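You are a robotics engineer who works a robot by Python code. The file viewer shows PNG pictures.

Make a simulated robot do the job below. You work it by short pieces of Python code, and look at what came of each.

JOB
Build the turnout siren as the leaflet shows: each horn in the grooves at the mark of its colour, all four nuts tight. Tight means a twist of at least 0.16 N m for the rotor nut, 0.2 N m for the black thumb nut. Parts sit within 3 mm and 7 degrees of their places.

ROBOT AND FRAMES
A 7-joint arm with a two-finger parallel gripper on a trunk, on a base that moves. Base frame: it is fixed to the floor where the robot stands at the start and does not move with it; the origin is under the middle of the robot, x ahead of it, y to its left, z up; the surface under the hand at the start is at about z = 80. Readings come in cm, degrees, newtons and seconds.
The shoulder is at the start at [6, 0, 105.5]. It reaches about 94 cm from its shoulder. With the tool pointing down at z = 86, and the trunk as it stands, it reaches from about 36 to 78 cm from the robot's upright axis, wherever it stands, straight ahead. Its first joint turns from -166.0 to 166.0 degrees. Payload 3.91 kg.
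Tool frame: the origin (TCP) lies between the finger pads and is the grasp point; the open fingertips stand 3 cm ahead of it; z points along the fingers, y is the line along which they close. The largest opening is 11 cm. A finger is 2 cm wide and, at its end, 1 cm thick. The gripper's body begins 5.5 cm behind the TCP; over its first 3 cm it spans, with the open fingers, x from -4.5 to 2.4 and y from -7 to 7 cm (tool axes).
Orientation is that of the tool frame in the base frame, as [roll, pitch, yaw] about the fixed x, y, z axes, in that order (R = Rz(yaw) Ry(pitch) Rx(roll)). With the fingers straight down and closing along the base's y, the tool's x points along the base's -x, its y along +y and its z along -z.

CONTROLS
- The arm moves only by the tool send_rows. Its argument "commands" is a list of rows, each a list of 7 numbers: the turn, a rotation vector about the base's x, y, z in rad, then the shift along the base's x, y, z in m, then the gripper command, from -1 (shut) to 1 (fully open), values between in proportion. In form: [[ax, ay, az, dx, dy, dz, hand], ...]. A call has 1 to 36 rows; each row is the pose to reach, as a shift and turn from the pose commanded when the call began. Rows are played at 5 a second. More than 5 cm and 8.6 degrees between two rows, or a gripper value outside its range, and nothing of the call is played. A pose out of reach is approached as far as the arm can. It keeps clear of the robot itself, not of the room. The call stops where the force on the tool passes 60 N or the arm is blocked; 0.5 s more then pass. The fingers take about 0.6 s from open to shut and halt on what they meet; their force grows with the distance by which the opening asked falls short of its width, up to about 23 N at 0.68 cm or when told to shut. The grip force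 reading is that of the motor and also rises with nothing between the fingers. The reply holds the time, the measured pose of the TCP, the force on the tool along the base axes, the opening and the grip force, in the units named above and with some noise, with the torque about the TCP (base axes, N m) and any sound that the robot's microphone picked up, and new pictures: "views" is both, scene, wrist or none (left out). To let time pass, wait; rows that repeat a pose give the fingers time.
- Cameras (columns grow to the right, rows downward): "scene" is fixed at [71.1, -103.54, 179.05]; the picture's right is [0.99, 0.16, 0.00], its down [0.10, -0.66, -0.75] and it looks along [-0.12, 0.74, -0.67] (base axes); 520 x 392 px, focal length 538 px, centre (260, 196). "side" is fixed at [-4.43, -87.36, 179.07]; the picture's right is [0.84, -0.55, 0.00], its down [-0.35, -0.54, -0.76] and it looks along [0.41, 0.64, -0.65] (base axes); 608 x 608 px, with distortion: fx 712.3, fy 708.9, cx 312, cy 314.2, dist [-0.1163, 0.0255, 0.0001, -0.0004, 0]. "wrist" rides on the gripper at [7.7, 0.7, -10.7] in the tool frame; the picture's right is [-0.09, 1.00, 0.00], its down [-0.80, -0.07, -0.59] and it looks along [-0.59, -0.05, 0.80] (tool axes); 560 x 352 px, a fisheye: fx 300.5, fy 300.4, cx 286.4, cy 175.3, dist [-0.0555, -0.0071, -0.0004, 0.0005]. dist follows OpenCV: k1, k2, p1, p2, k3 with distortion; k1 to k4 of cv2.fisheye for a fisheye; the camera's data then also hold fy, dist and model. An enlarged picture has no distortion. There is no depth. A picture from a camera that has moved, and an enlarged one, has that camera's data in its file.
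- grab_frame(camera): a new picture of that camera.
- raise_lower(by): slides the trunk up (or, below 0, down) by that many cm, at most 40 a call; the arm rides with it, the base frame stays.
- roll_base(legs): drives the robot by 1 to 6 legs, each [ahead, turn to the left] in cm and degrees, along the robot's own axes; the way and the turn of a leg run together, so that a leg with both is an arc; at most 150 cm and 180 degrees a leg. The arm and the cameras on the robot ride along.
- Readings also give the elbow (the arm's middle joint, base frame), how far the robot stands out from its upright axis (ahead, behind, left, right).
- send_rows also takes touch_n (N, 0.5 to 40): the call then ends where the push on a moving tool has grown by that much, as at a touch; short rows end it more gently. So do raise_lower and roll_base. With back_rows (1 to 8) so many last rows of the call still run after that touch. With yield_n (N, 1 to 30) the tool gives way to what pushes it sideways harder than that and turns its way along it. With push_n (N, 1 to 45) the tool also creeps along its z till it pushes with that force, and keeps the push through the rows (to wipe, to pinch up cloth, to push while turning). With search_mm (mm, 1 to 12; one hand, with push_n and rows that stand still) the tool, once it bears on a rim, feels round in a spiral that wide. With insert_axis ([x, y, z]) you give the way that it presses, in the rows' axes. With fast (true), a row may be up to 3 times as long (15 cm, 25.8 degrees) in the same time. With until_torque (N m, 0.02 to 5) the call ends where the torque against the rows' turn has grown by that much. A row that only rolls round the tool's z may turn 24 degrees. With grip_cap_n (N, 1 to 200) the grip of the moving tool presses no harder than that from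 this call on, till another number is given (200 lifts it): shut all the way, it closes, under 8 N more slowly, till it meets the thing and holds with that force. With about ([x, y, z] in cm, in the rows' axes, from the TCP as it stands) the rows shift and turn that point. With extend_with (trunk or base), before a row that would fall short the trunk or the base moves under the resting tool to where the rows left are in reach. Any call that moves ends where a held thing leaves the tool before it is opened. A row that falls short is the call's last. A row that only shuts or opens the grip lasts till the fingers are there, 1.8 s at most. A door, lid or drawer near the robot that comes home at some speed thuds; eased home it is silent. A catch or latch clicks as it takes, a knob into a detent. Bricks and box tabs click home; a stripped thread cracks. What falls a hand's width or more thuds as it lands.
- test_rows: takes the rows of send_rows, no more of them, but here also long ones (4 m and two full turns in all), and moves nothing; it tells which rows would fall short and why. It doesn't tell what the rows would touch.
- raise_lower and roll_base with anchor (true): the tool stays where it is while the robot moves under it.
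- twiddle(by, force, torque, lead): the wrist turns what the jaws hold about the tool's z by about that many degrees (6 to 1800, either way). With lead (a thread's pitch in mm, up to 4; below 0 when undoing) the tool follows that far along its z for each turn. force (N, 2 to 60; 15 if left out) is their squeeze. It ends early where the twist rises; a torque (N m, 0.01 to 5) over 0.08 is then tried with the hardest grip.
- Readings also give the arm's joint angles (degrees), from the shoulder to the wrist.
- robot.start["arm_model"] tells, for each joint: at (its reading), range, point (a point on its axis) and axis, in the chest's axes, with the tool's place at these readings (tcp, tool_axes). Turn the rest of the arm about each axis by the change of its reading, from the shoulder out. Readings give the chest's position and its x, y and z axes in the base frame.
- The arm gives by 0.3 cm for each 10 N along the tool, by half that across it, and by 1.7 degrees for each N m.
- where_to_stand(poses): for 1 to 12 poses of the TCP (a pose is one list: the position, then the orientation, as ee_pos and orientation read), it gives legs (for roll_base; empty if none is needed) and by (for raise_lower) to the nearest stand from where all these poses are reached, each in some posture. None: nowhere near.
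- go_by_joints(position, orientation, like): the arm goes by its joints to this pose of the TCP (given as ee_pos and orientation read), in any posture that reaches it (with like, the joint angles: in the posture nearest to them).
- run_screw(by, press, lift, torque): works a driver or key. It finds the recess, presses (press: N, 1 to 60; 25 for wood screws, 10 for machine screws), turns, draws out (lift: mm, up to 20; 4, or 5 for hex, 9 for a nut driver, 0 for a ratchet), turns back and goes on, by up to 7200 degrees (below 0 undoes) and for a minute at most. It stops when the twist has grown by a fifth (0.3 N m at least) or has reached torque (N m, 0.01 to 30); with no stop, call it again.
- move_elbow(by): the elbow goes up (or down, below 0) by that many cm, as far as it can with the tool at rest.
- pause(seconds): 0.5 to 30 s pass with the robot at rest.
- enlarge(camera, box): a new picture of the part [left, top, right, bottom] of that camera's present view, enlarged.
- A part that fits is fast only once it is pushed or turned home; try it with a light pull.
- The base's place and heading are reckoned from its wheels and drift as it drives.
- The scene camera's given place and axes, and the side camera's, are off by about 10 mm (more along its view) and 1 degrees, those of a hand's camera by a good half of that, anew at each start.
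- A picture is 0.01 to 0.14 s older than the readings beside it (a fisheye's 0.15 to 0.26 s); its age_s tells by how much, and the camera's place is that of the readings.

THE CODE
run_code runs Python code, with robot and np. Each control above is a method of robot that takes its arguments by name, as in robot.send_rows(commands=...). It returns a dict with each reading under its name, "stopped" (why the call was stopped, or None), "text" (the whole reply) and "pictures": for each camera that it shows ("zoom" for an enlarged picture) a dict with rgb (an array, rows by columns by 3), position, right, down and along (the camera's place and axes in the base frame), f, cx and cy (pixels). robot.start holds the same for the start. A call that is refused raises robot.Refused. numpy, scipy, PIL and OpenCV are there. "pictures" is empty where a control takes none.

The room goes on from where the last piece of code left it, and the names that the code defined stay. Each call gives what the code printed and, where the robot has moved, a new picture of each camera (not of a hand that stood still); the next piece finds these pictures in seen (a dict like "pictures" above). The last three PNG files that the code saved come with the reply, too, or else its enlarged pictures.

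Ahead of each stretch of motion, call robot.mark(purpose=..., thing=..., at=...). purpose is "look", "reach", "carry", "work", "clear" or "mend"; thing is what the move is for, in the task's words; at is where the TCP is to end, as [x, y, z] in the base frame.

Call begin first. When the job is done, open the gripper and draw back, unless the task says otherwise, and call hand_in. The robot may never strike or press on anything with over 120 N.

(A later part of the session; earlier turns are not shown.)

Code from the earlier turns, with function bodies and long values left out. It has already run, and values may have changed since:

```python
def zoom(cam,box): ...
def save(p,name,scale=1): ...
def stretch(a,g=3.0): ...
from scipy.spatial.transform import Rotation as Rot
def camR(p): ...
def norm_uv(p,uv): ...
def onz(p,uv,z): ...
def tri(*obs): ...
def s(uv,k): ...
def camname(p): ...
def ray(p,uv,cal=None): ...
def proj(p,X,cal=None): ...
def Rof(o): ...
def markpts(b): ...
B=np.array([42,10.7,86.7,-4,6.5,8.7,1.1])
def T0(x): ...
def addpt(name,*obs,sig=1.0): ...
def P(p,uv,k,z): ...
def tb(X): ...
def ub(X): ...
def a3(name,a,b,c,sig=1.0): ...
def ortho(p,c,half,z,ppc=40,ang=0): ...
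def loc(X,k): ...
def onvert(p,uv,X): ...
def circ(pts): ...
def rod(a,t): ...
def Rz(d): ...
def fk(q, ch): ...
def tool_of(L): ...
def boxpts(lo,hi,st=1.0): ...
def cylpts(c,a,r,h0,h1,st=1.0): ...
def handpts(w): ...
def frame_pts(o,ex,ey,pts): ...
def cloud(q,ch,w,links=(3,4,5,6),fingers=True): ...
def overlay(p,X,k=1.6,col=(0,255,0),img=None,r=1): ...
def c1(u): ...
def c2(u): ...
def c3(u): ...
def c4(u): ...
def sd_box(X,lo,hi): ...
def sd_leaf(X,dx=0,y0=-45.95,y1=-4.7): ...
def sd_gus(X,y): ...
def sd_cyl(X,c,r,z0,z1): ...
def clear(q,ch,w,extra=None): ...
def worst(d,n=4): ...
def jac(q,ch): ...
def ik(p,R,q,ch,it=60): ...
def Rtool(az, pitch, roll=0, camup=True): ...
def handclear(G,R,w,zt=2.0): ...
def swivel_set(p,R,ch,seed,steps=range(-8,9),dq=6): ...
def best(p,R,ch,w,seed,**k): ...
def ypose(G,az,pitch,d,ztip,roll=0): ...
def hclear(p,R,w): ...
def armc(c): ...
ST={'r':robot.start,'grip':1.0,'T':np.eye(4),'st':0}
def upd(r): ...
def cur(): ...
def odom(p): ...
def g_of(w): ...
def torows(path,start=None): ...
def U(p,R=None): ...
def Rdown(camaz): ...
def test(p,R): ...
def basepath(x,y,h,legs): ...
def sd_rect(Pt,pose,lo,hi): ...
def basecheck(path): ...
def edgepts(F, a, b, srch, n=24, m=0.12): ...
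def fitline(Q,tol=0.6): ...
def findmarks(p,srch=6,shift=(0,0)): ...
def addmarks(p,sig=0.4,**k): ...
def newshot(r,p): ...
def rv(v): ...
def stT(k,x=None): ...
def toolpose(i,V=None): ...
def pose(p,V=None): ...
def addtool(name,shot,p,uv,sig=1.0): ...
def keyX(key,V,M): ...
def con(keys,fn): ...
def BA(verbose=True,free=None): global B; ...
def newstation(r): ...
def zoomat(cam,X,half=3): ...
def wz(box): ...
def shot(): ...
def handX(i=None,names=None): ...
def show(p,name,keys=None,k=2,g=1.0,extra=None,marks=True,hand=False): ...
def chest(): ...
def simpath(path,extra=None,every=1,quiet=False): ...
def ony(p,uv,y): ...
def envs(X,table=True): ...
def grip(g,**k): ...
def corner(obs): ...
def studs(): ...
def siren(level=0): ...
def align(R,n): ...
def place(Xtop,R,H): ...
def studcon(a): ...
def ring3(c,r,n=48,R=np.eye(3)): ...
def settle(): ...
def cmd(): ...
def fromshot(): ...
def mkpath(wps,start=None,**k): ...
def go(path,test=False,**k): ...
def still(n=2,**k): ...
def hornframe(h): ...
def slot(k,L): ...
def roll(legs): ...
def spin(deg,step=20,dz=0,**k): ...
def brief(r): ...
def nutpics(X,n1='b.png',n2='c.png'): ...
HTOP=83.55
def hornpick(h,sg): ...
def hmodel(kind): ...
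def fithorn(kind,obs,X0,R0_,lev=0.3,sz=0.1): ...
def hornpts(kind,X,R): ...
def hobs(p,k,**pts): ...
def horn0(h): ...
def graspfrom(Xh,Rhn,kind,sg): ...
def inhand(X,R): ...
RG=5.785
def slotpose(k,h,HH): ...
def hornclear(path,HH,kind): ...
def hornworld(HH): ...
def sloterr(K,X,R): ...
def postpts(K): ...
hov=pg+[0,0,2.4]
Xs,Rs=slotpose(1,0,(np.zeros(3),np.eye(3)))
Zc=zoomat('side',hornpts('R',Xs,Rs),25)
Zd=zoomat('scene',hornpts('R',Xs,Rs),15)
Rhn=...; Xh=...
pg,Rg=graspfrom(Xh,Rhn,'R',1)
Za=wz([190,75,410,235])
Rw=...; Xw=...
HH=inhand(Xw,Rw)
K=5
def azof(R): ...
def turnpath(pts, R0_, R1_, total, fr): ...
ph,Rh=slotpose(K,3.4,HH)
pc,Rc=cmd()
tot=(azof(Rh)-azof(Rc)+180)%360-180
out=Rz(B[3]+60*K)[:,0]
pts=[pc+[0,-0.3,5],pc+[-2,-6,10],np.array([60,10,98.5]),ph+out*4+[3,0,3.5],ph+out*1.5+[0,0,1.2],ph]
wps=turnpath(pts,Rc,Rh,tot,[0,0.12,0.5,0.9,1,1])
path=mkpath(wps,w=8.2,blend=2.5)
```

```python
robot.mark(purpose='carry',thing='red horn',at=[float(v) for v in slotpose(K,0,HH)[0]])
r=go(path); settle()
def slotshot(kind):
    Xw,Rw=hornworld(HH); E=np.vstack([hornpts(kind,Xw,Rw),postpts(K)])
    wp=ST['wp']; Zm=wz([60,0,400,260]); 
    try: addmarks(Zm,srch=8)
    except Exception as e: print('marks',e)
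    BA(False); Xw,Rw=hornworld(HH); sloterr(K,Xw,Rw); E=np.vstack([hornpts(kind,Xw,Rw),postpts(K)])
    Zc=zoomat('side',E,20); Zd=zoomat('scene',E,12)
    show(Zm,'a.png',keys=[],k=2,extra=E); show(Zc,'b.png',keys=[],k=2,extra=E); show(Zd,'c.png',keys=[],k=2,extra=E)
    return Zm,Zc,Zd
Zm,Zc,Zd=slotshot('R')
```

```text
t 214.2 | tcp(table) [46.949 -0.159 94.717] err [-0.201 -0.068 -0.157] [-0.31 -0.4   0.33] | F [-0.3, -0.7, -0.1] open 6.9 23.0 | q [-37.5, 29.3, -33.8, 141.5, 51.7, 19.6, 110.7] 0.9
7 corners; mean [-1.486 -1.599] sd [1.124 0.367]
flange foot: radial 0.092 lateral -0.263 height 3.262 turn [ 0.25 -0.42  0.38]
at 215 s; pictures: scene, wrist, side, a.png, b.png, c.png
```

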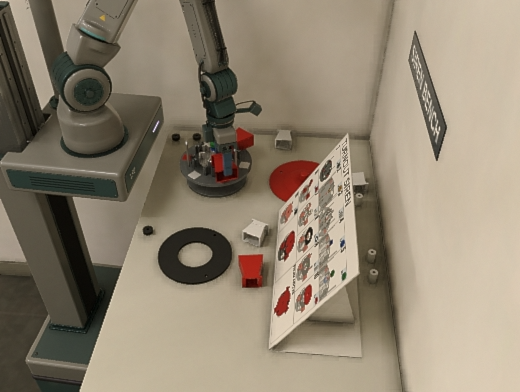

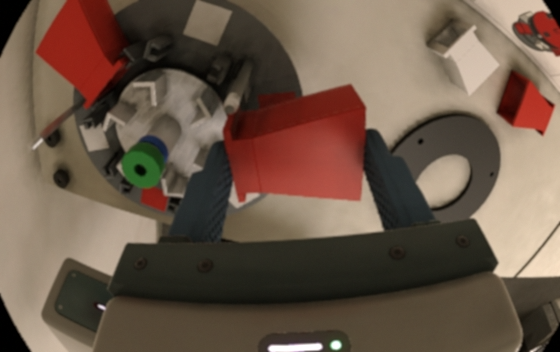

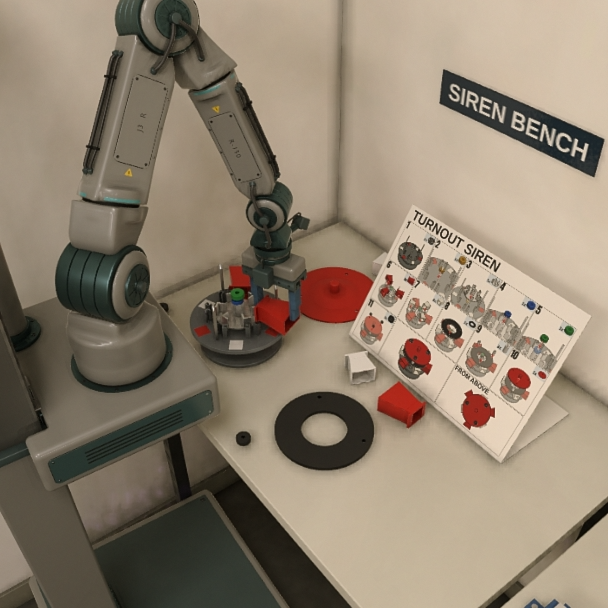

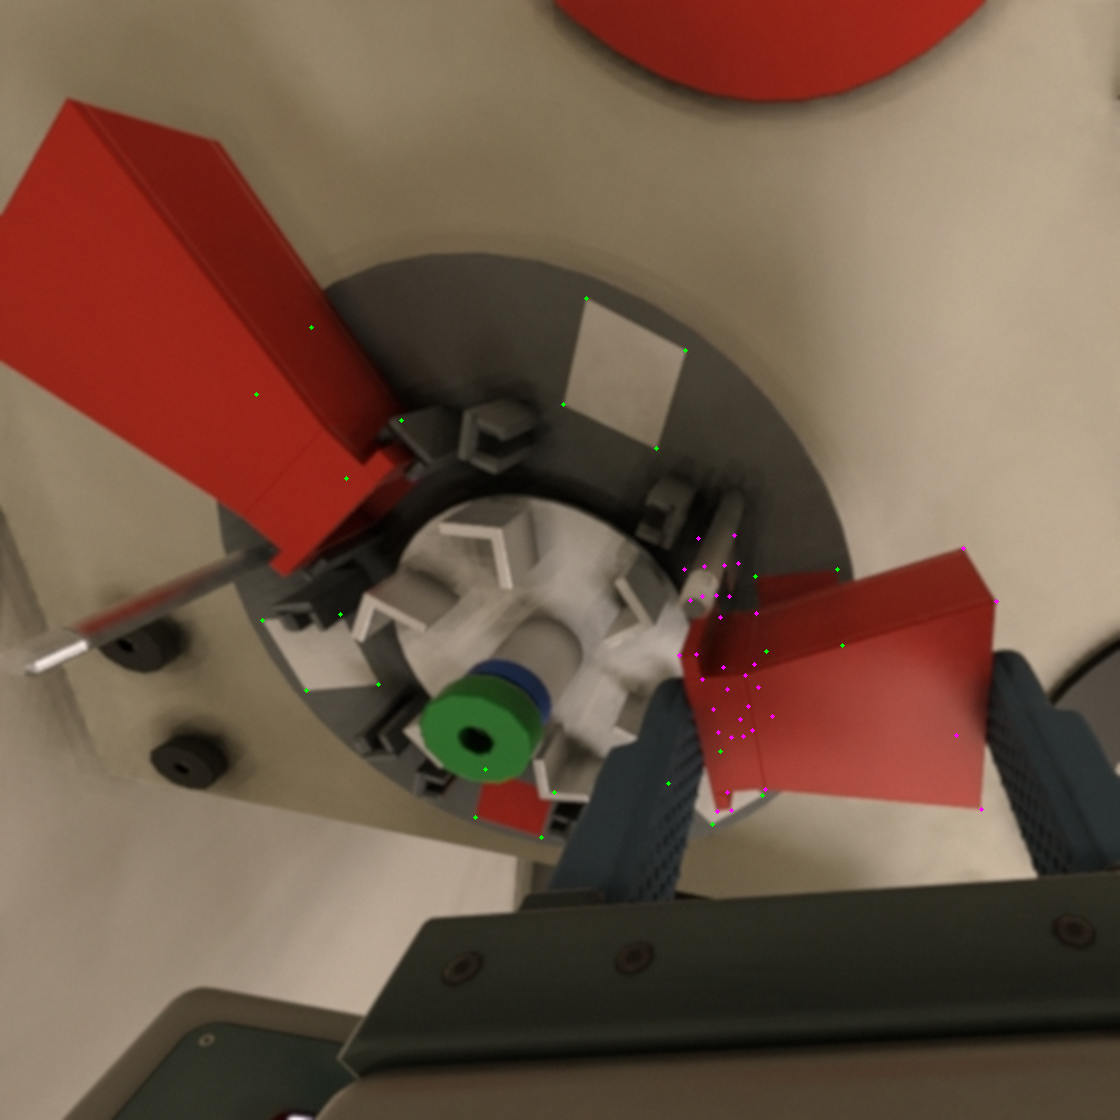

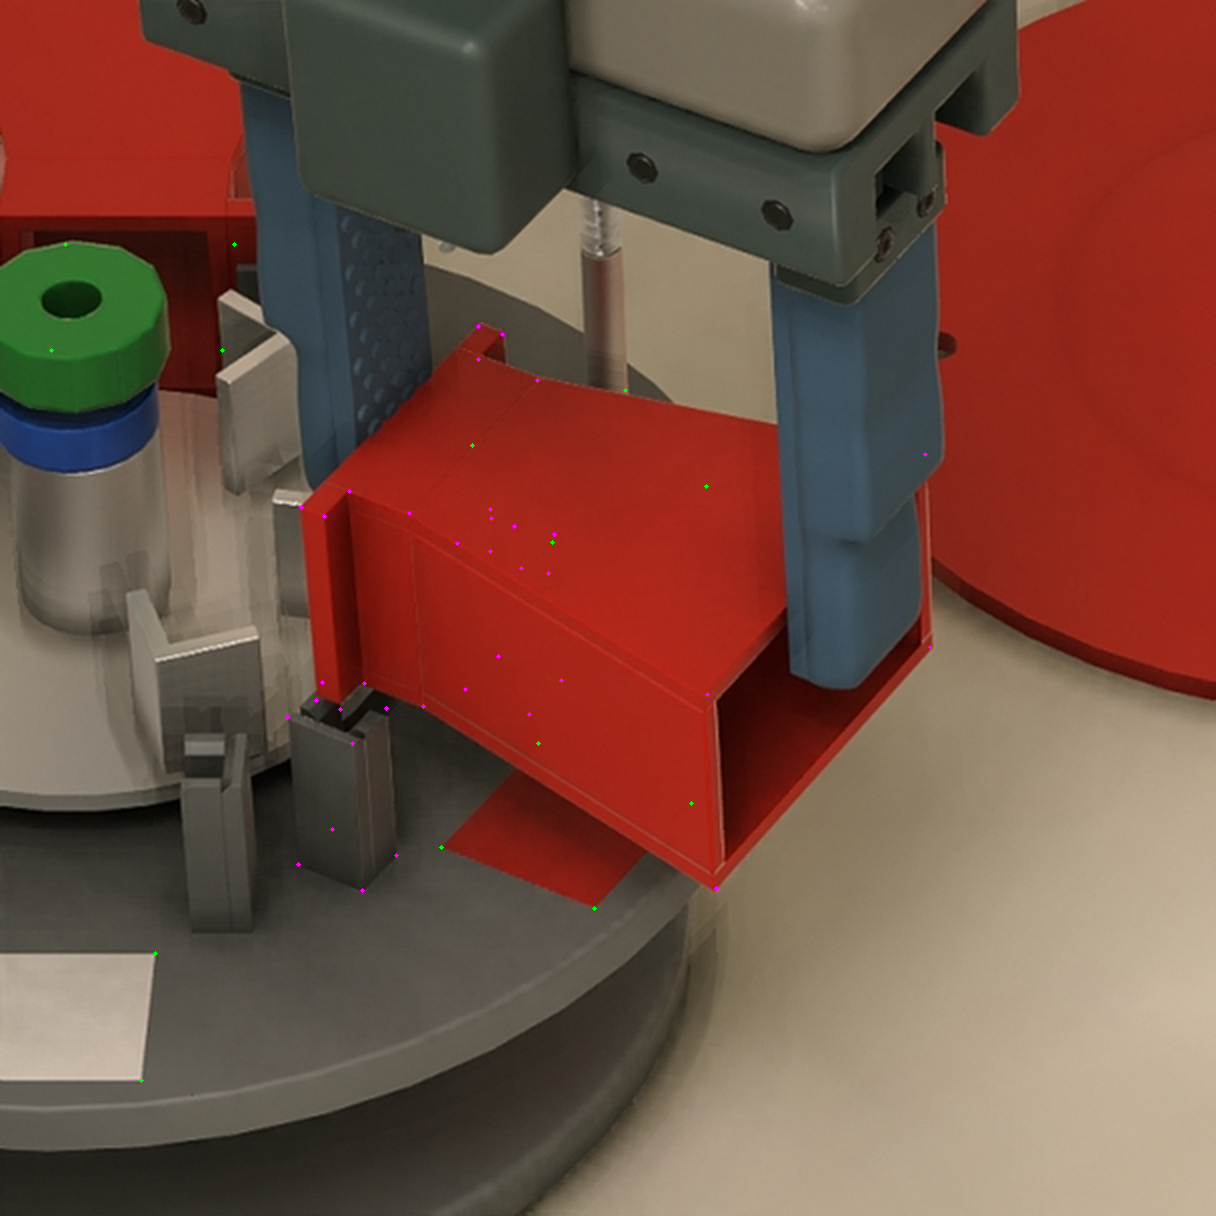

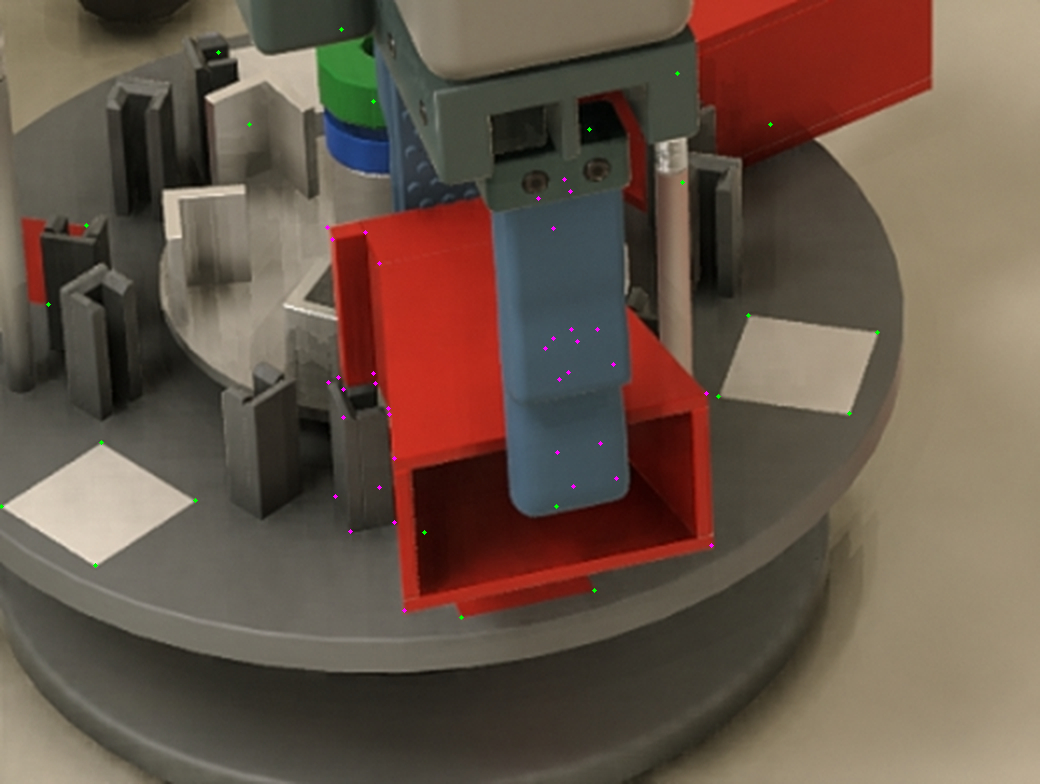

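```python
def lowerhorn(kind,dr=(0,0)):
    fromshot(); d=Rz(B[3]+60*K)@[dr[0],dr[1],0]
    p1,R1=slotpose(K,3.1,HH); p2,R2=slotpose(K,-0.2,HH)
    path=[(p1+d,R1,ST['grip'])]+mkpath([(p2+d,R2,None)],start=(p1+d,R1),v=0.55)
    r=go(path,touch_n=5); shot(); Xw,Rw=hornworld(HH); sloterr(K,Xw,Rw)
    Xs,Rs=slotpose(K,0,(np.zeros(3),np.eye(3))); E=hornpts(kind,Xs,Rs)
    Zc=zoomat('side',E,25); Zd=zoomat('scene',E,15)
    show(Zc,'b.png',keys=[],k=1,extra=E); show(Zd,'c.png',keys=[],k=1,extra=E); return r
r=lowerhorn('R')
```

```text
t 216.2 | tcp(table) [47.218 -0.034 94.137] err [0.057 0.076 2.864] [ 0.22  0.32 -0.06] | F [-0.2, -1.1, -0.5] open 6.9 22.8 | q [-36.4, 30.6, -32.6, 140.7, 52.8, 20.1, 110.3] 0.9
   ["stopped in row 5: the force on the tool changed by as much as was asked; the commanded pose now lies on the row's line, as far along as the tool got"]
flange foot: radial -0.094 lateral 0.111 height 2.715 turn [-0.2   0.35  0.01]
at 216 s; pictures: scene, wrist, side, b.png, c.png
```

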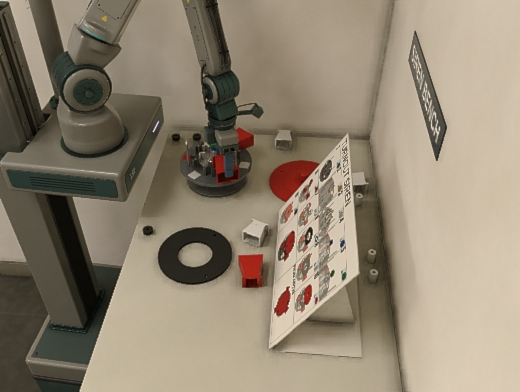

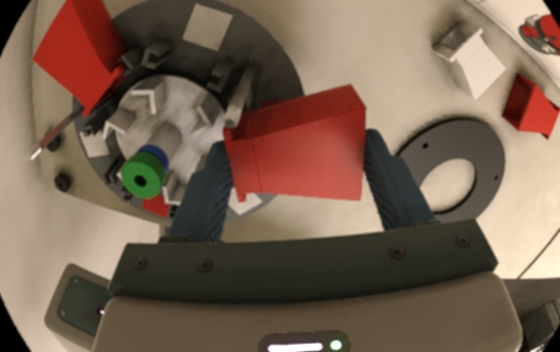

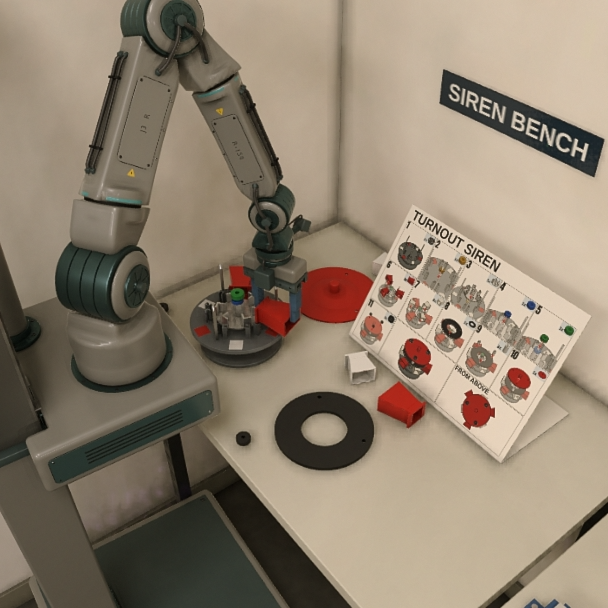

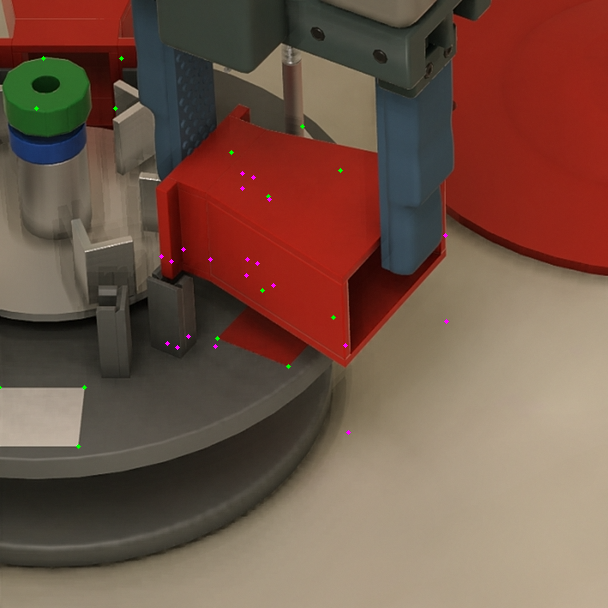

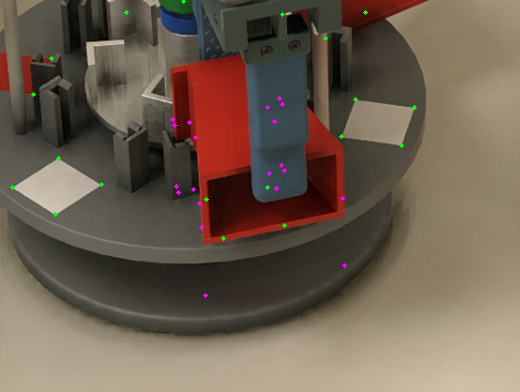

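```python
import time; time.sleep(0.4); shot(); Zm,Zc,Zd=slotshot('R')
Xw,Rw=hornworld(HH); Rk=Rz(B[3]+60*K)
Xr=B[:3]+Rk@[RG,-2.3,2.8]; Xl=B[:3]+Rk@[RG,2.3,2.8]
E=np.vstack([hornpts('R',Xw,Rw),postpts(K)])
Z1=zoomat('side',np.array([Xr]),9); Z2=zoomat('wrist',np.array([Xl]),22)
show(Z1,'b.png',keys=[],k=1,g=1.8,extra=E); show(Z2,'c.png',keys=[],k=1,g=2.2,extra=E); show(Zd,'a.png',keys=[],k=2,g=1.5,extra=E)
```

```text
5 corners; mean [-1.985 -0.982] sd [0.474 0.785]
flange foot: radial -0.06 lateral 0.034 height 2.573 turn [-0.21  0.29  0.02]
at 216 s; pictures: b.png, c.png, a.png
```

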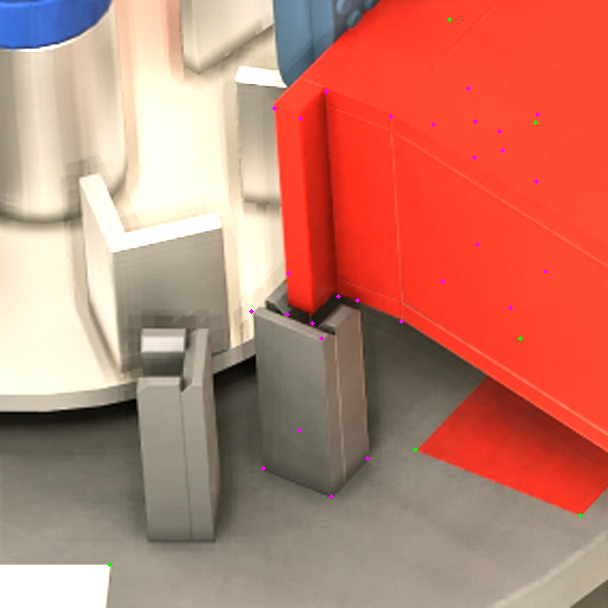

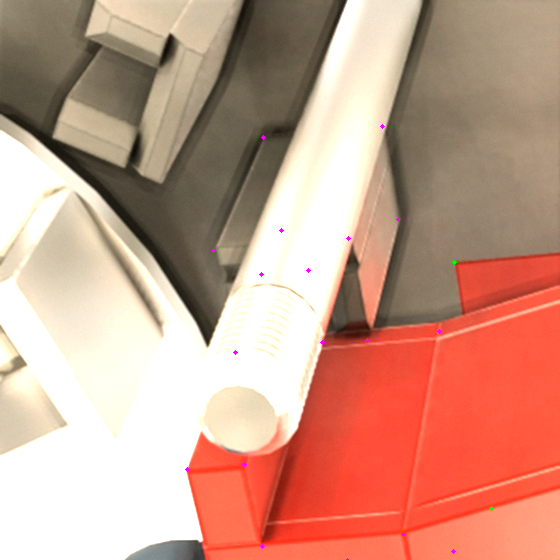

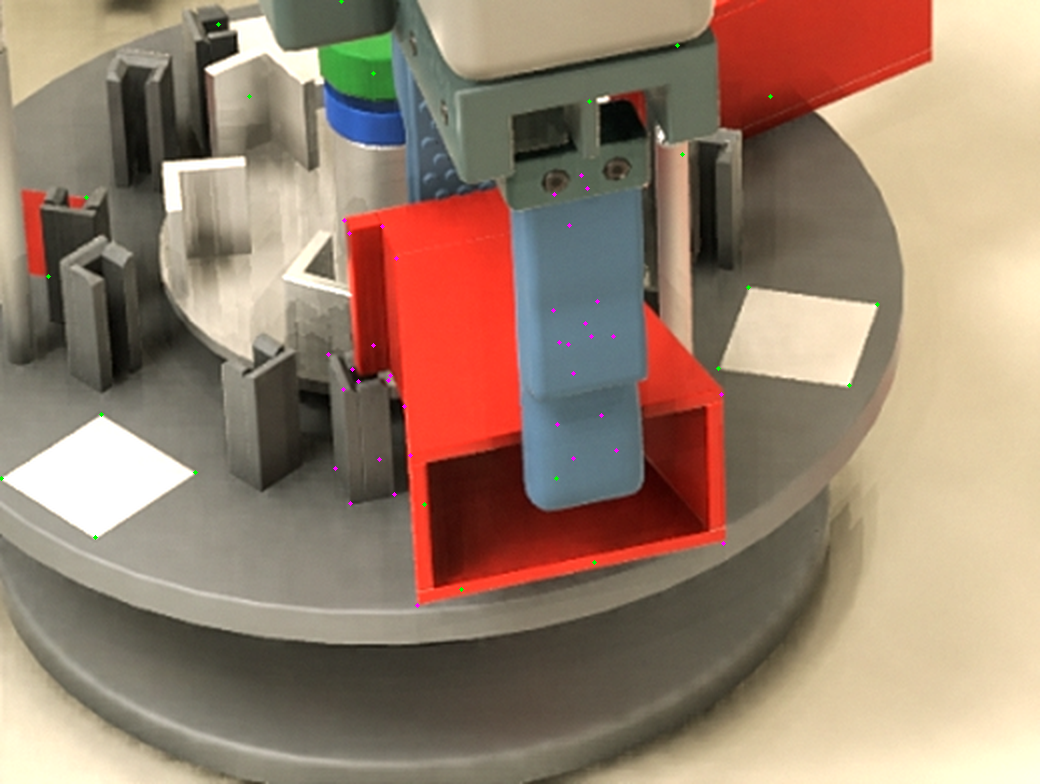

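```python
def lowerhorn(kind,dr=(0,0),h0=3.1,tn=7):
    fromshot(); d=Rz(B[3]+60*K)@[dr[0],dr[1],0]
    p1,R1=slotpose(K,h0,HH); p2,R2=slotpose(K,-0.2,HH)
    path=[(p1+d,R1,ST['grip'])]+mkpath([(p2+d,R2,None)],start=(p1+d,R1),v=0.55)
    r=go(path,touch_n=tn); shot(); Xw,Rw=hornworld(HH); sloterr(K,Xw,Rw)
    Xs,Rs=slotpose(K,0,(np.zeros(3),np.eye(3))); E=hornpts(kind,Xs,Rs)
    Zc=zoomat('side',E,25); Zd=zoomat('scene',E,15)
    show(Zc,'b.png',keys=[],k=1,extra=E); show(Zd,'c.png',keys=[],k=1,extra=E); return r
r=lowerhorn('R',dr=(0,-0.04),h0=2.55)
```

```text
t 218.6 | tcp(table) [47.257 -0.008 91.502] err [0.131 0.123 0.22 ] [-0.28 -0.04 -0.36] | F [-0.1, -0.6, 1.3] open 6.9 23.2 | q [-29.3, 33.7, -24.3, 140.5, 60.5, 14.9, 103.2] 0.9
   ["stopped in row 9: the force on the tool changed by as much as was asked; the commanded pose now lies on the row's line, as far along as the tool got"]
flange foot: radial -0.019 lateral 0.099 height 0.042 turn [-0.07 -0.06 -0.25]
at 219 s; pictures: scene, wrist, side, b.png, c.png
```

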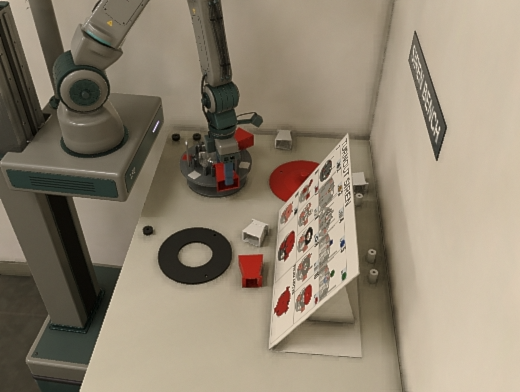

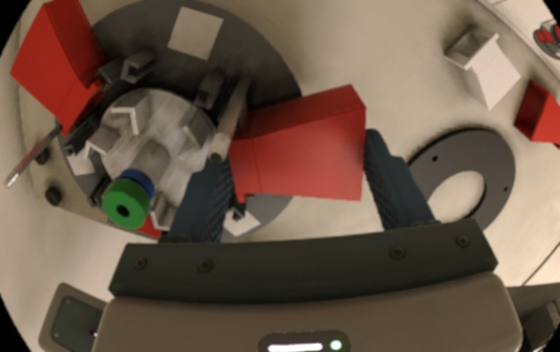

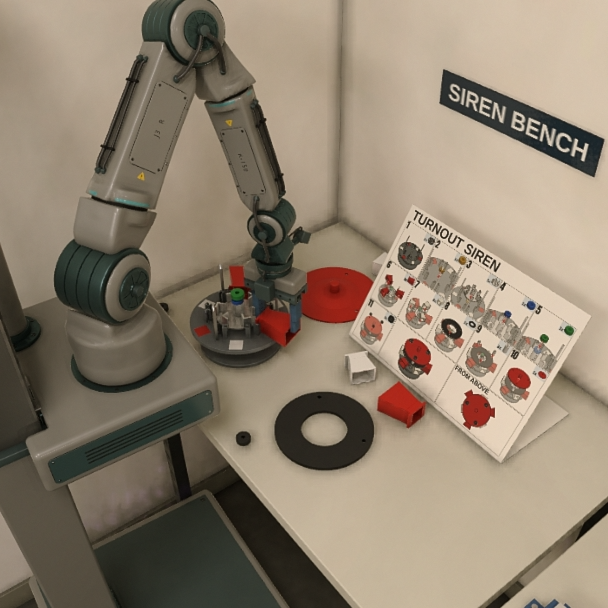

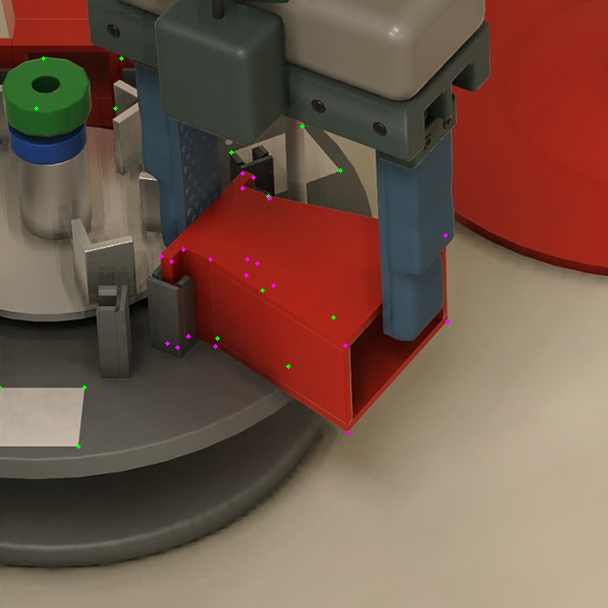

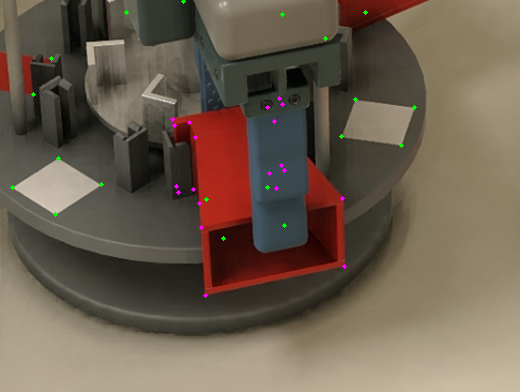

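```python
Xh,Rhn=horn0('R1'); pg,Rg=graspfrom(Xh,Rhn,'R',1); print(tb(pg),azof(Rg))
pc,Rc=cur(); hov=pg+[0,0,2.4]; tot=(azof(Rg)-azof(Rc))%360; print(tot)
pts=[pc+[0,0,4.0],pc+[1.5,-3.5,6.0],hov+[-1.5,2,6],hov+[0,0,2],hov]
wps=turnpath(pts,Rc,Rg,tot,[0,0.05,0.85,1,1]); wps[-2]=(wps[-2][0],wps[-2][1],g_of(7.9))
path=mkpath(wps,start=(pc,Rc),g0=g_of(7.7),blend=2.0,w=8.2)
simpath(path,siren(1),every=2)
print(robot.test_rows(commands=torows(path,cmd()))['text'])
```

```text
[ 56.325 -26.521  85.35 ] -168.71994722810783
164.67454219625853
0 [47.3 -0.  92.4] [-32.  33. -27. 140.  58.  17. 106.] 0.0 [('fing-posts', 0.37), ('fing-spindle', 2.36)]
2 [48.3 -3.  97.2] [-37.  27. -40. 139.  43.  25. 108.] 0.0 [('fing-studC', 3.09), ('fing-posts', 5.16)]
4 [49.2 -6.  97.1] [-28.  27. -35. 137.  39.  25.  91.] 0.0 [('fing-studC', 6.03), ('fing-posts', 6.21)]
6 [50.  -8.6 96.6] [-20.  28. -30. 135.  35.  24.  74.] 0.0 [('fing-posts', 8.35), ('fing-plate', 8.38)]
8 [ 50.8 -11.1  96.1] [-12.  29. -25. 132.  31.  24.  58.] 0.0 [('fing-plate', 10.35), ('fing-leaf', 11.25)]
10 [ 51.6 -13.7  95.7] [ -4.  30. -21. 129.  27.  24.  43.] 0.0 [('fing-leaf', 10.36), ('fing-gusL', 10.44)]
12 [ 52.4 -16.3  95.2] [  3.  32. -17. 126.  22.  24.  28.] 0.0 [('fing-leaf', 9.45), ('fing-gusL', 9.83)]
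14 [ 53.3 -18.9  94.7] [ 10.  33. -12. 123.  17.  25.  14.] 0.0 [('fing-leaf', 8.88), ('fing-gusL', 9.72)]
16 [ 54.1 -21.4  94.3] [ 16.  35.  -8. 119.  11.  26.  -0.] 0.0 [('fing-leaf', 8.63), ('fing-gusL', 10.15)]
18 [ 54.9 -24.   93.8] [ 22.  37.  -4. 116.   6.  28. -14.] 0.0 [('fing-leaf', 8.63), ('fing-gusL', 11.12)]
20 [ 55.7 -25.6  91.5] [ 26.  41.  -0. 112.   0.  26. -27.] 0.0 [('fing-leaf', 7.82), ('body-leaf', 9.71)]
22 [ 56.3 -26.5  88.6] [ 29.  46.   2. 110.  -4.  25. -35.] 0.0 [('fing-leaf', 5.64), ('body-leaf', 7.68)]
23 [ 56.3 -26.5  87.8] [ 29.  47.   2. 109.  -4.  24. -35.] 0.0 [('fing-leaf', 5.21), ('body-leaf', 7.25)]
least clearance 0 [('fing-posts', 0.37), ('fing-spindle', 2.36)] max ik err 0.0 rows 24 end q [ 29.  47.   2. 109.  -4.  24. -35.]
every row is in reach
at 219 s; pictures: scene, wrist, side
```

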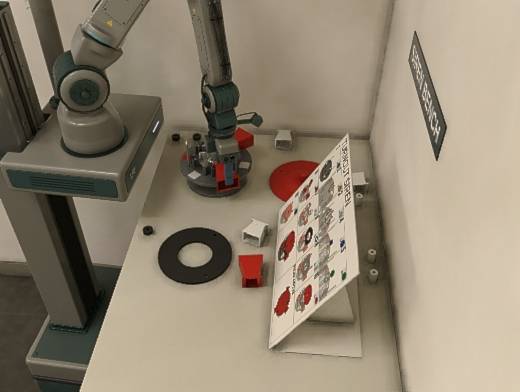

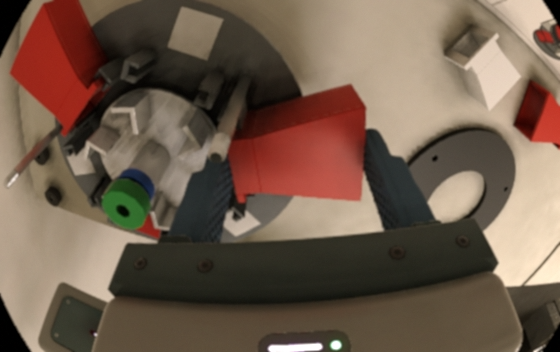

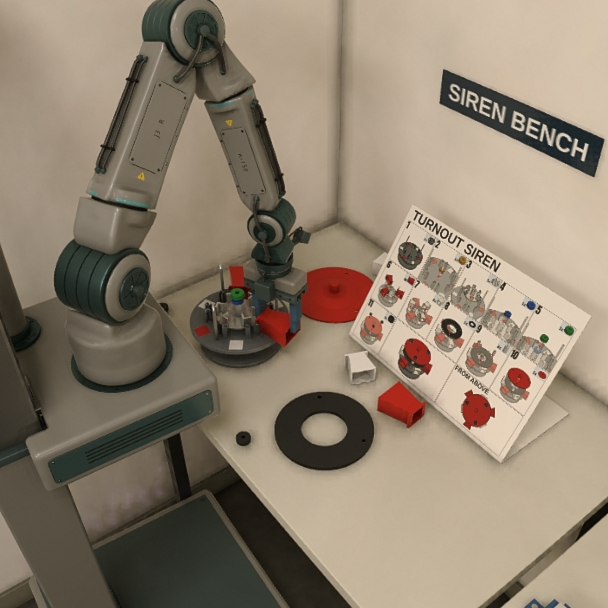

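```python
robot.mark(purpose='clear',thing='red horn',at=[float(v) for v in pc+[0,0,4]])
grip(g_of(7.7))
robot.mark(purpose='reach',thing='red horn',at=[float(v) for v in pg])
path=mkpath(wps,blend=2.0,w=8.2)
r=go(path); settle()
Za=wz([190,75,410,235]); show(Za,'a.png',keys=[],k=2,extra=hornpts('R',Xh,Rhn),marks=False)
def seatpics(K,kind):
    Xs,Rs=slotpose(K,0,(np.zeros(3),np.eye(3))); E=hornpts(kind,Xs,Rs)
    Zc=zoomat('side',E,25); Zd=zoomat('scene',E,15)
    show(Zc,'b.png',keys=[],k=1,extra=E); show(Zd,'c.png',keys=[],k=1,extra=E)
seatpics(5,'R')
```

```text
t 219.1 None open 7.69 0.0 F [-0.2, 0.3, 1.1] [47.258  0.002 91.492] []
t 224.5 | tcp(table) [ 56.019 -26.634  87.923] err [-0.297 -0.137  0.173] [-0.32  0.05  0.33] | F [-1.0, 0.0, -0.5] open 7.92 0.1 | q [28.8, 46.5, 1.9, 109.9, -4.2, 23.6, -34.6] 0.9
at 225 s; pictures: scene, wrist, side, a.png, b.png, c.png
```

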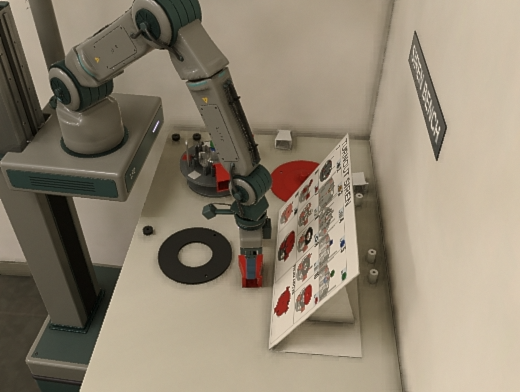

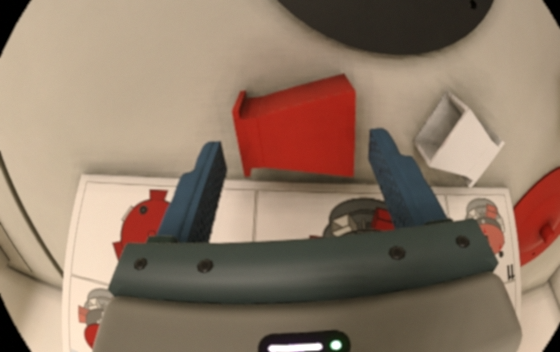

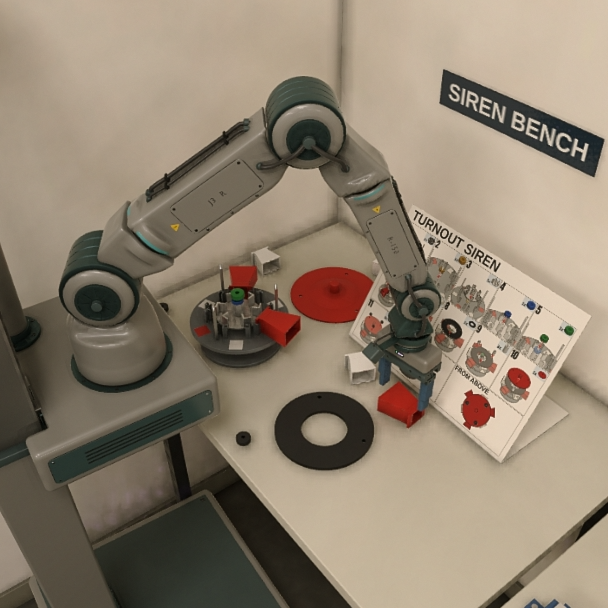

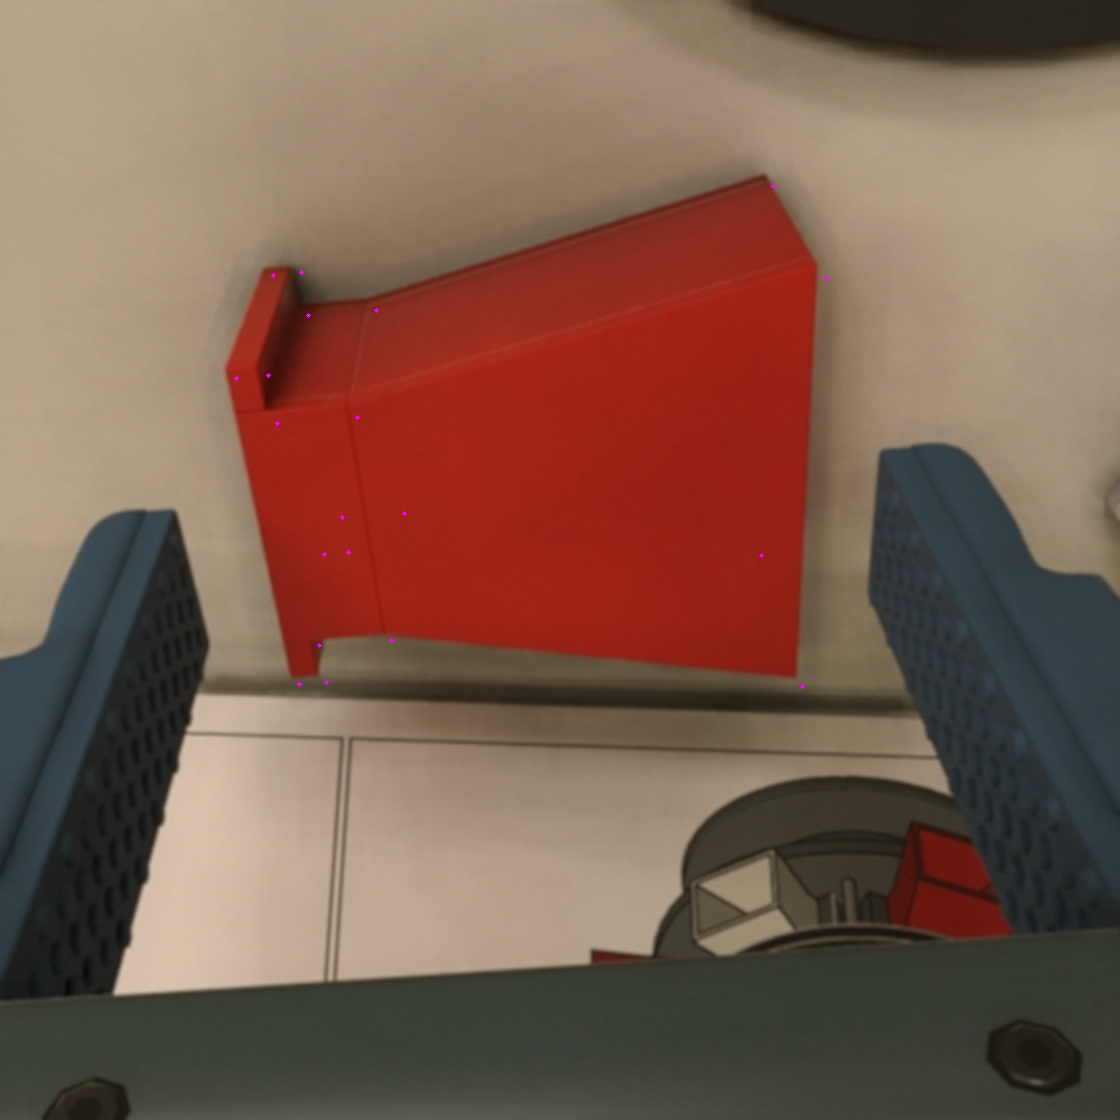

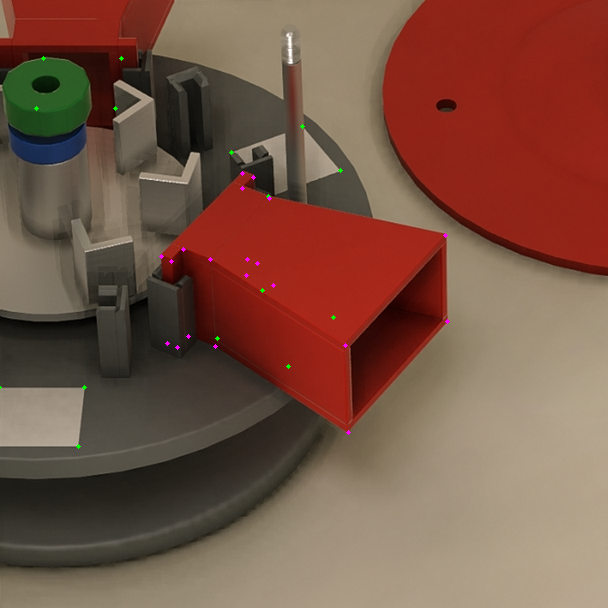

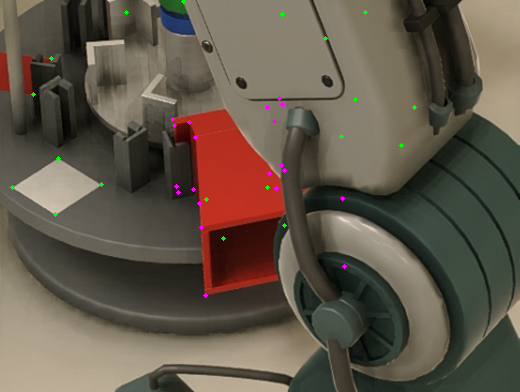

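```python
def takehorn(kind,sg,**pts):
    global Xh,Rhn,pg,Rg,Za
    Xh,Rhn=fithorn(kind,hobs(Za,2,**pts),Xh,Rhn)
    pg,Rg=graspfrom(Xh,Rhn,kind,sg)
    fromshot(); print(pg-cmd()[0])
    path=mkpath([(pg+[0,0,1.6],Rg,None),(pg,Rg,None)],v=1.2,blend=0.3)
    r=go(path,touch_n=8)
    if r['stopped']: return
    grip(-1); shot()
    Za=wz([190,75,410,235]); show(Za,'a.png',keys=[],k=2,extra=hornpts(kind,Xh,Rhn),marks=False)
takehorn('R',1,ftl=(226,368),ftr=(290,677),mtl=(818,265),mtr=(796,677),fbl=(264,268),mbl=(765,175),ktr=(384,634))
```

```text
horn fit rms 0.47 turn [-0.17 -0.13  0.18] shift [-0.113 -0.115  0.016]
[ 0.222  0.056 -2.528]
t 226.6 | tcp(table) [ 56.485 -26.556  85.383] err [0.286 0.094 0.028] [0.17 0.15 0.04] | F [-0.2, -0.8, 0.7] open 7.92 0.0 | q [29.0, 50.4, 2.2, 108.0, -4.1, 22.0, -34.7] 0.9
t 227.6 None open 6.9 22.6 F [0.3, 0.0, -0.2] [ 56.493 -26.577  85.383] []
at 228 s; pictures: scene, wrist, side, a.png
```

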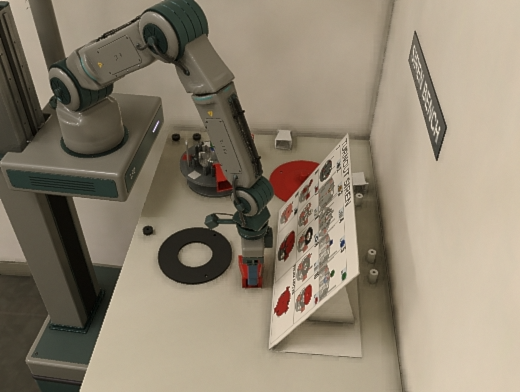

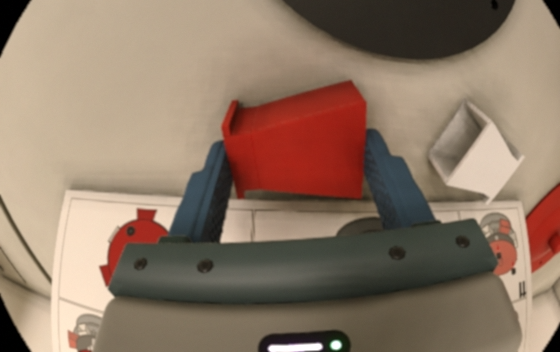

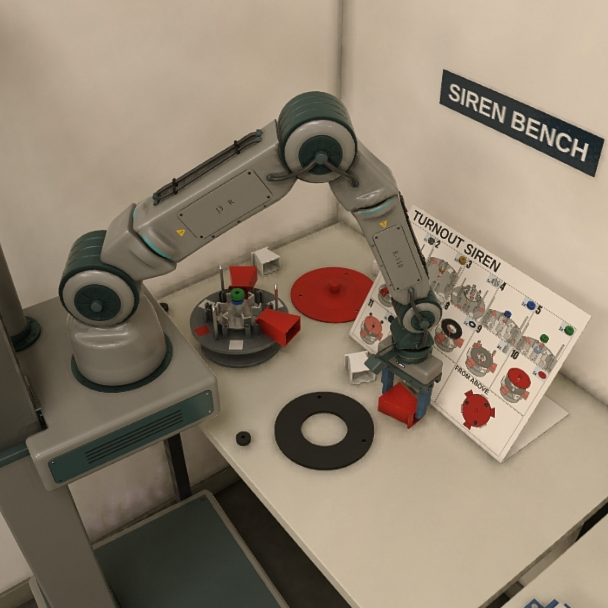

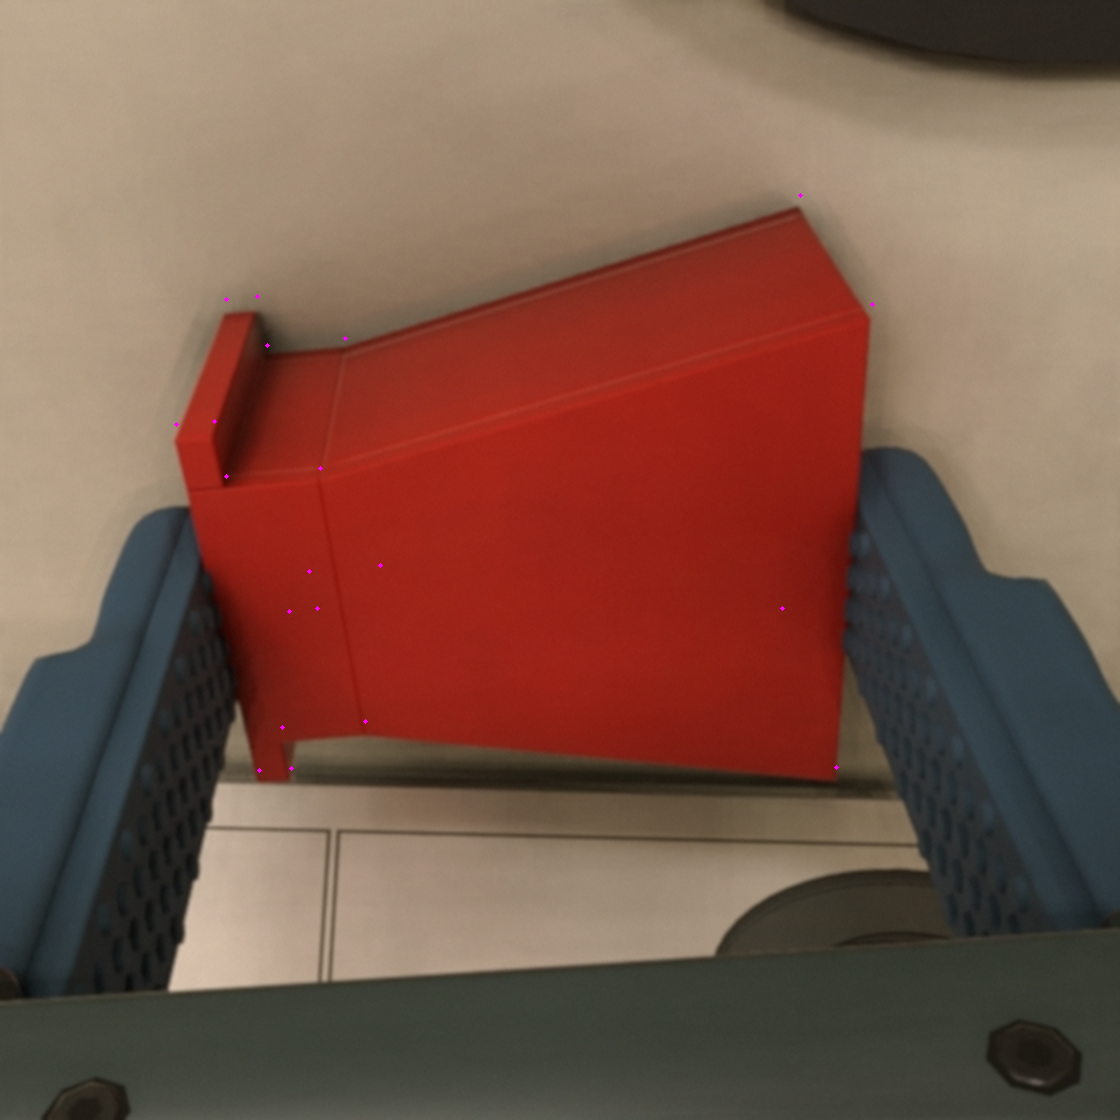

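```python
Xw,Rw=fithorn('R',hobs(Za,2,ftl=(176,440),ftr=(258,780),mtl=(870,318),mtr=(836,780),fbl=(225,314),mbl=(799,207),ktr=(364,735)),Xh,Rhn,sz=0.2,lev=0.6)
HH=inhand(Xw,Rw); K=3
ph,Rh=slotpose(K,3.4,HH); pc,Rc=cmd(); tot=(azof(Rh)-azof(Rc)+180)%360-180; print(ph,tot)
pts=[pc+[-0.3,0,5],ub([51,-16,99])]
wps=turnpath(pts,Rc,Rh,tot,[0,0.45])
path=mkpath(wps,w=8.2,blend=2.5)
simpath(path,siren(1),quiet=True); hornclear(path[2:],HH,'R')
robot.mark(purpose='carry',thing='red horn',at=[float(v) for v in slotpose(K,0,HH)[0]])
r=go(path)
r=roll([[-9,0]])
```

```text
horn fit rms 0.72 turn [ 0.18 -0.1   0.18] shift [0.142 0.003 0.063]
in hand [ 0.156 -3.483  1.655] [179.65  -0.21  90.01]
[33.782 12.195 94.808] 75.48423016954553
least clearance 0 [('fing-leaf', 4.98), ('body-leaf', 6.62)] max ik err 0.0 rows 8 end q [ 29.  24.  13. 128. -11.  28. -52.]
horn clearance 5.88 leaf
t 229.7 | tcp(table) [ 51.203 -15.831  98.942] err [ 0.19   0.184 -0.058] [ 0.04  0.26 -0.13] | F [-0.7, -0.2, -0.7] open 6.9 22.5 | q [28.6, 24.8, 12.9, 128.1, -11.5, 28.6, -51.4] 0.9
t 231.0 None [0.36, -0.54, -0.2] [ 42.143 -15.235  98.854] []
at 231 s; pictures: scene, wrist, side
```

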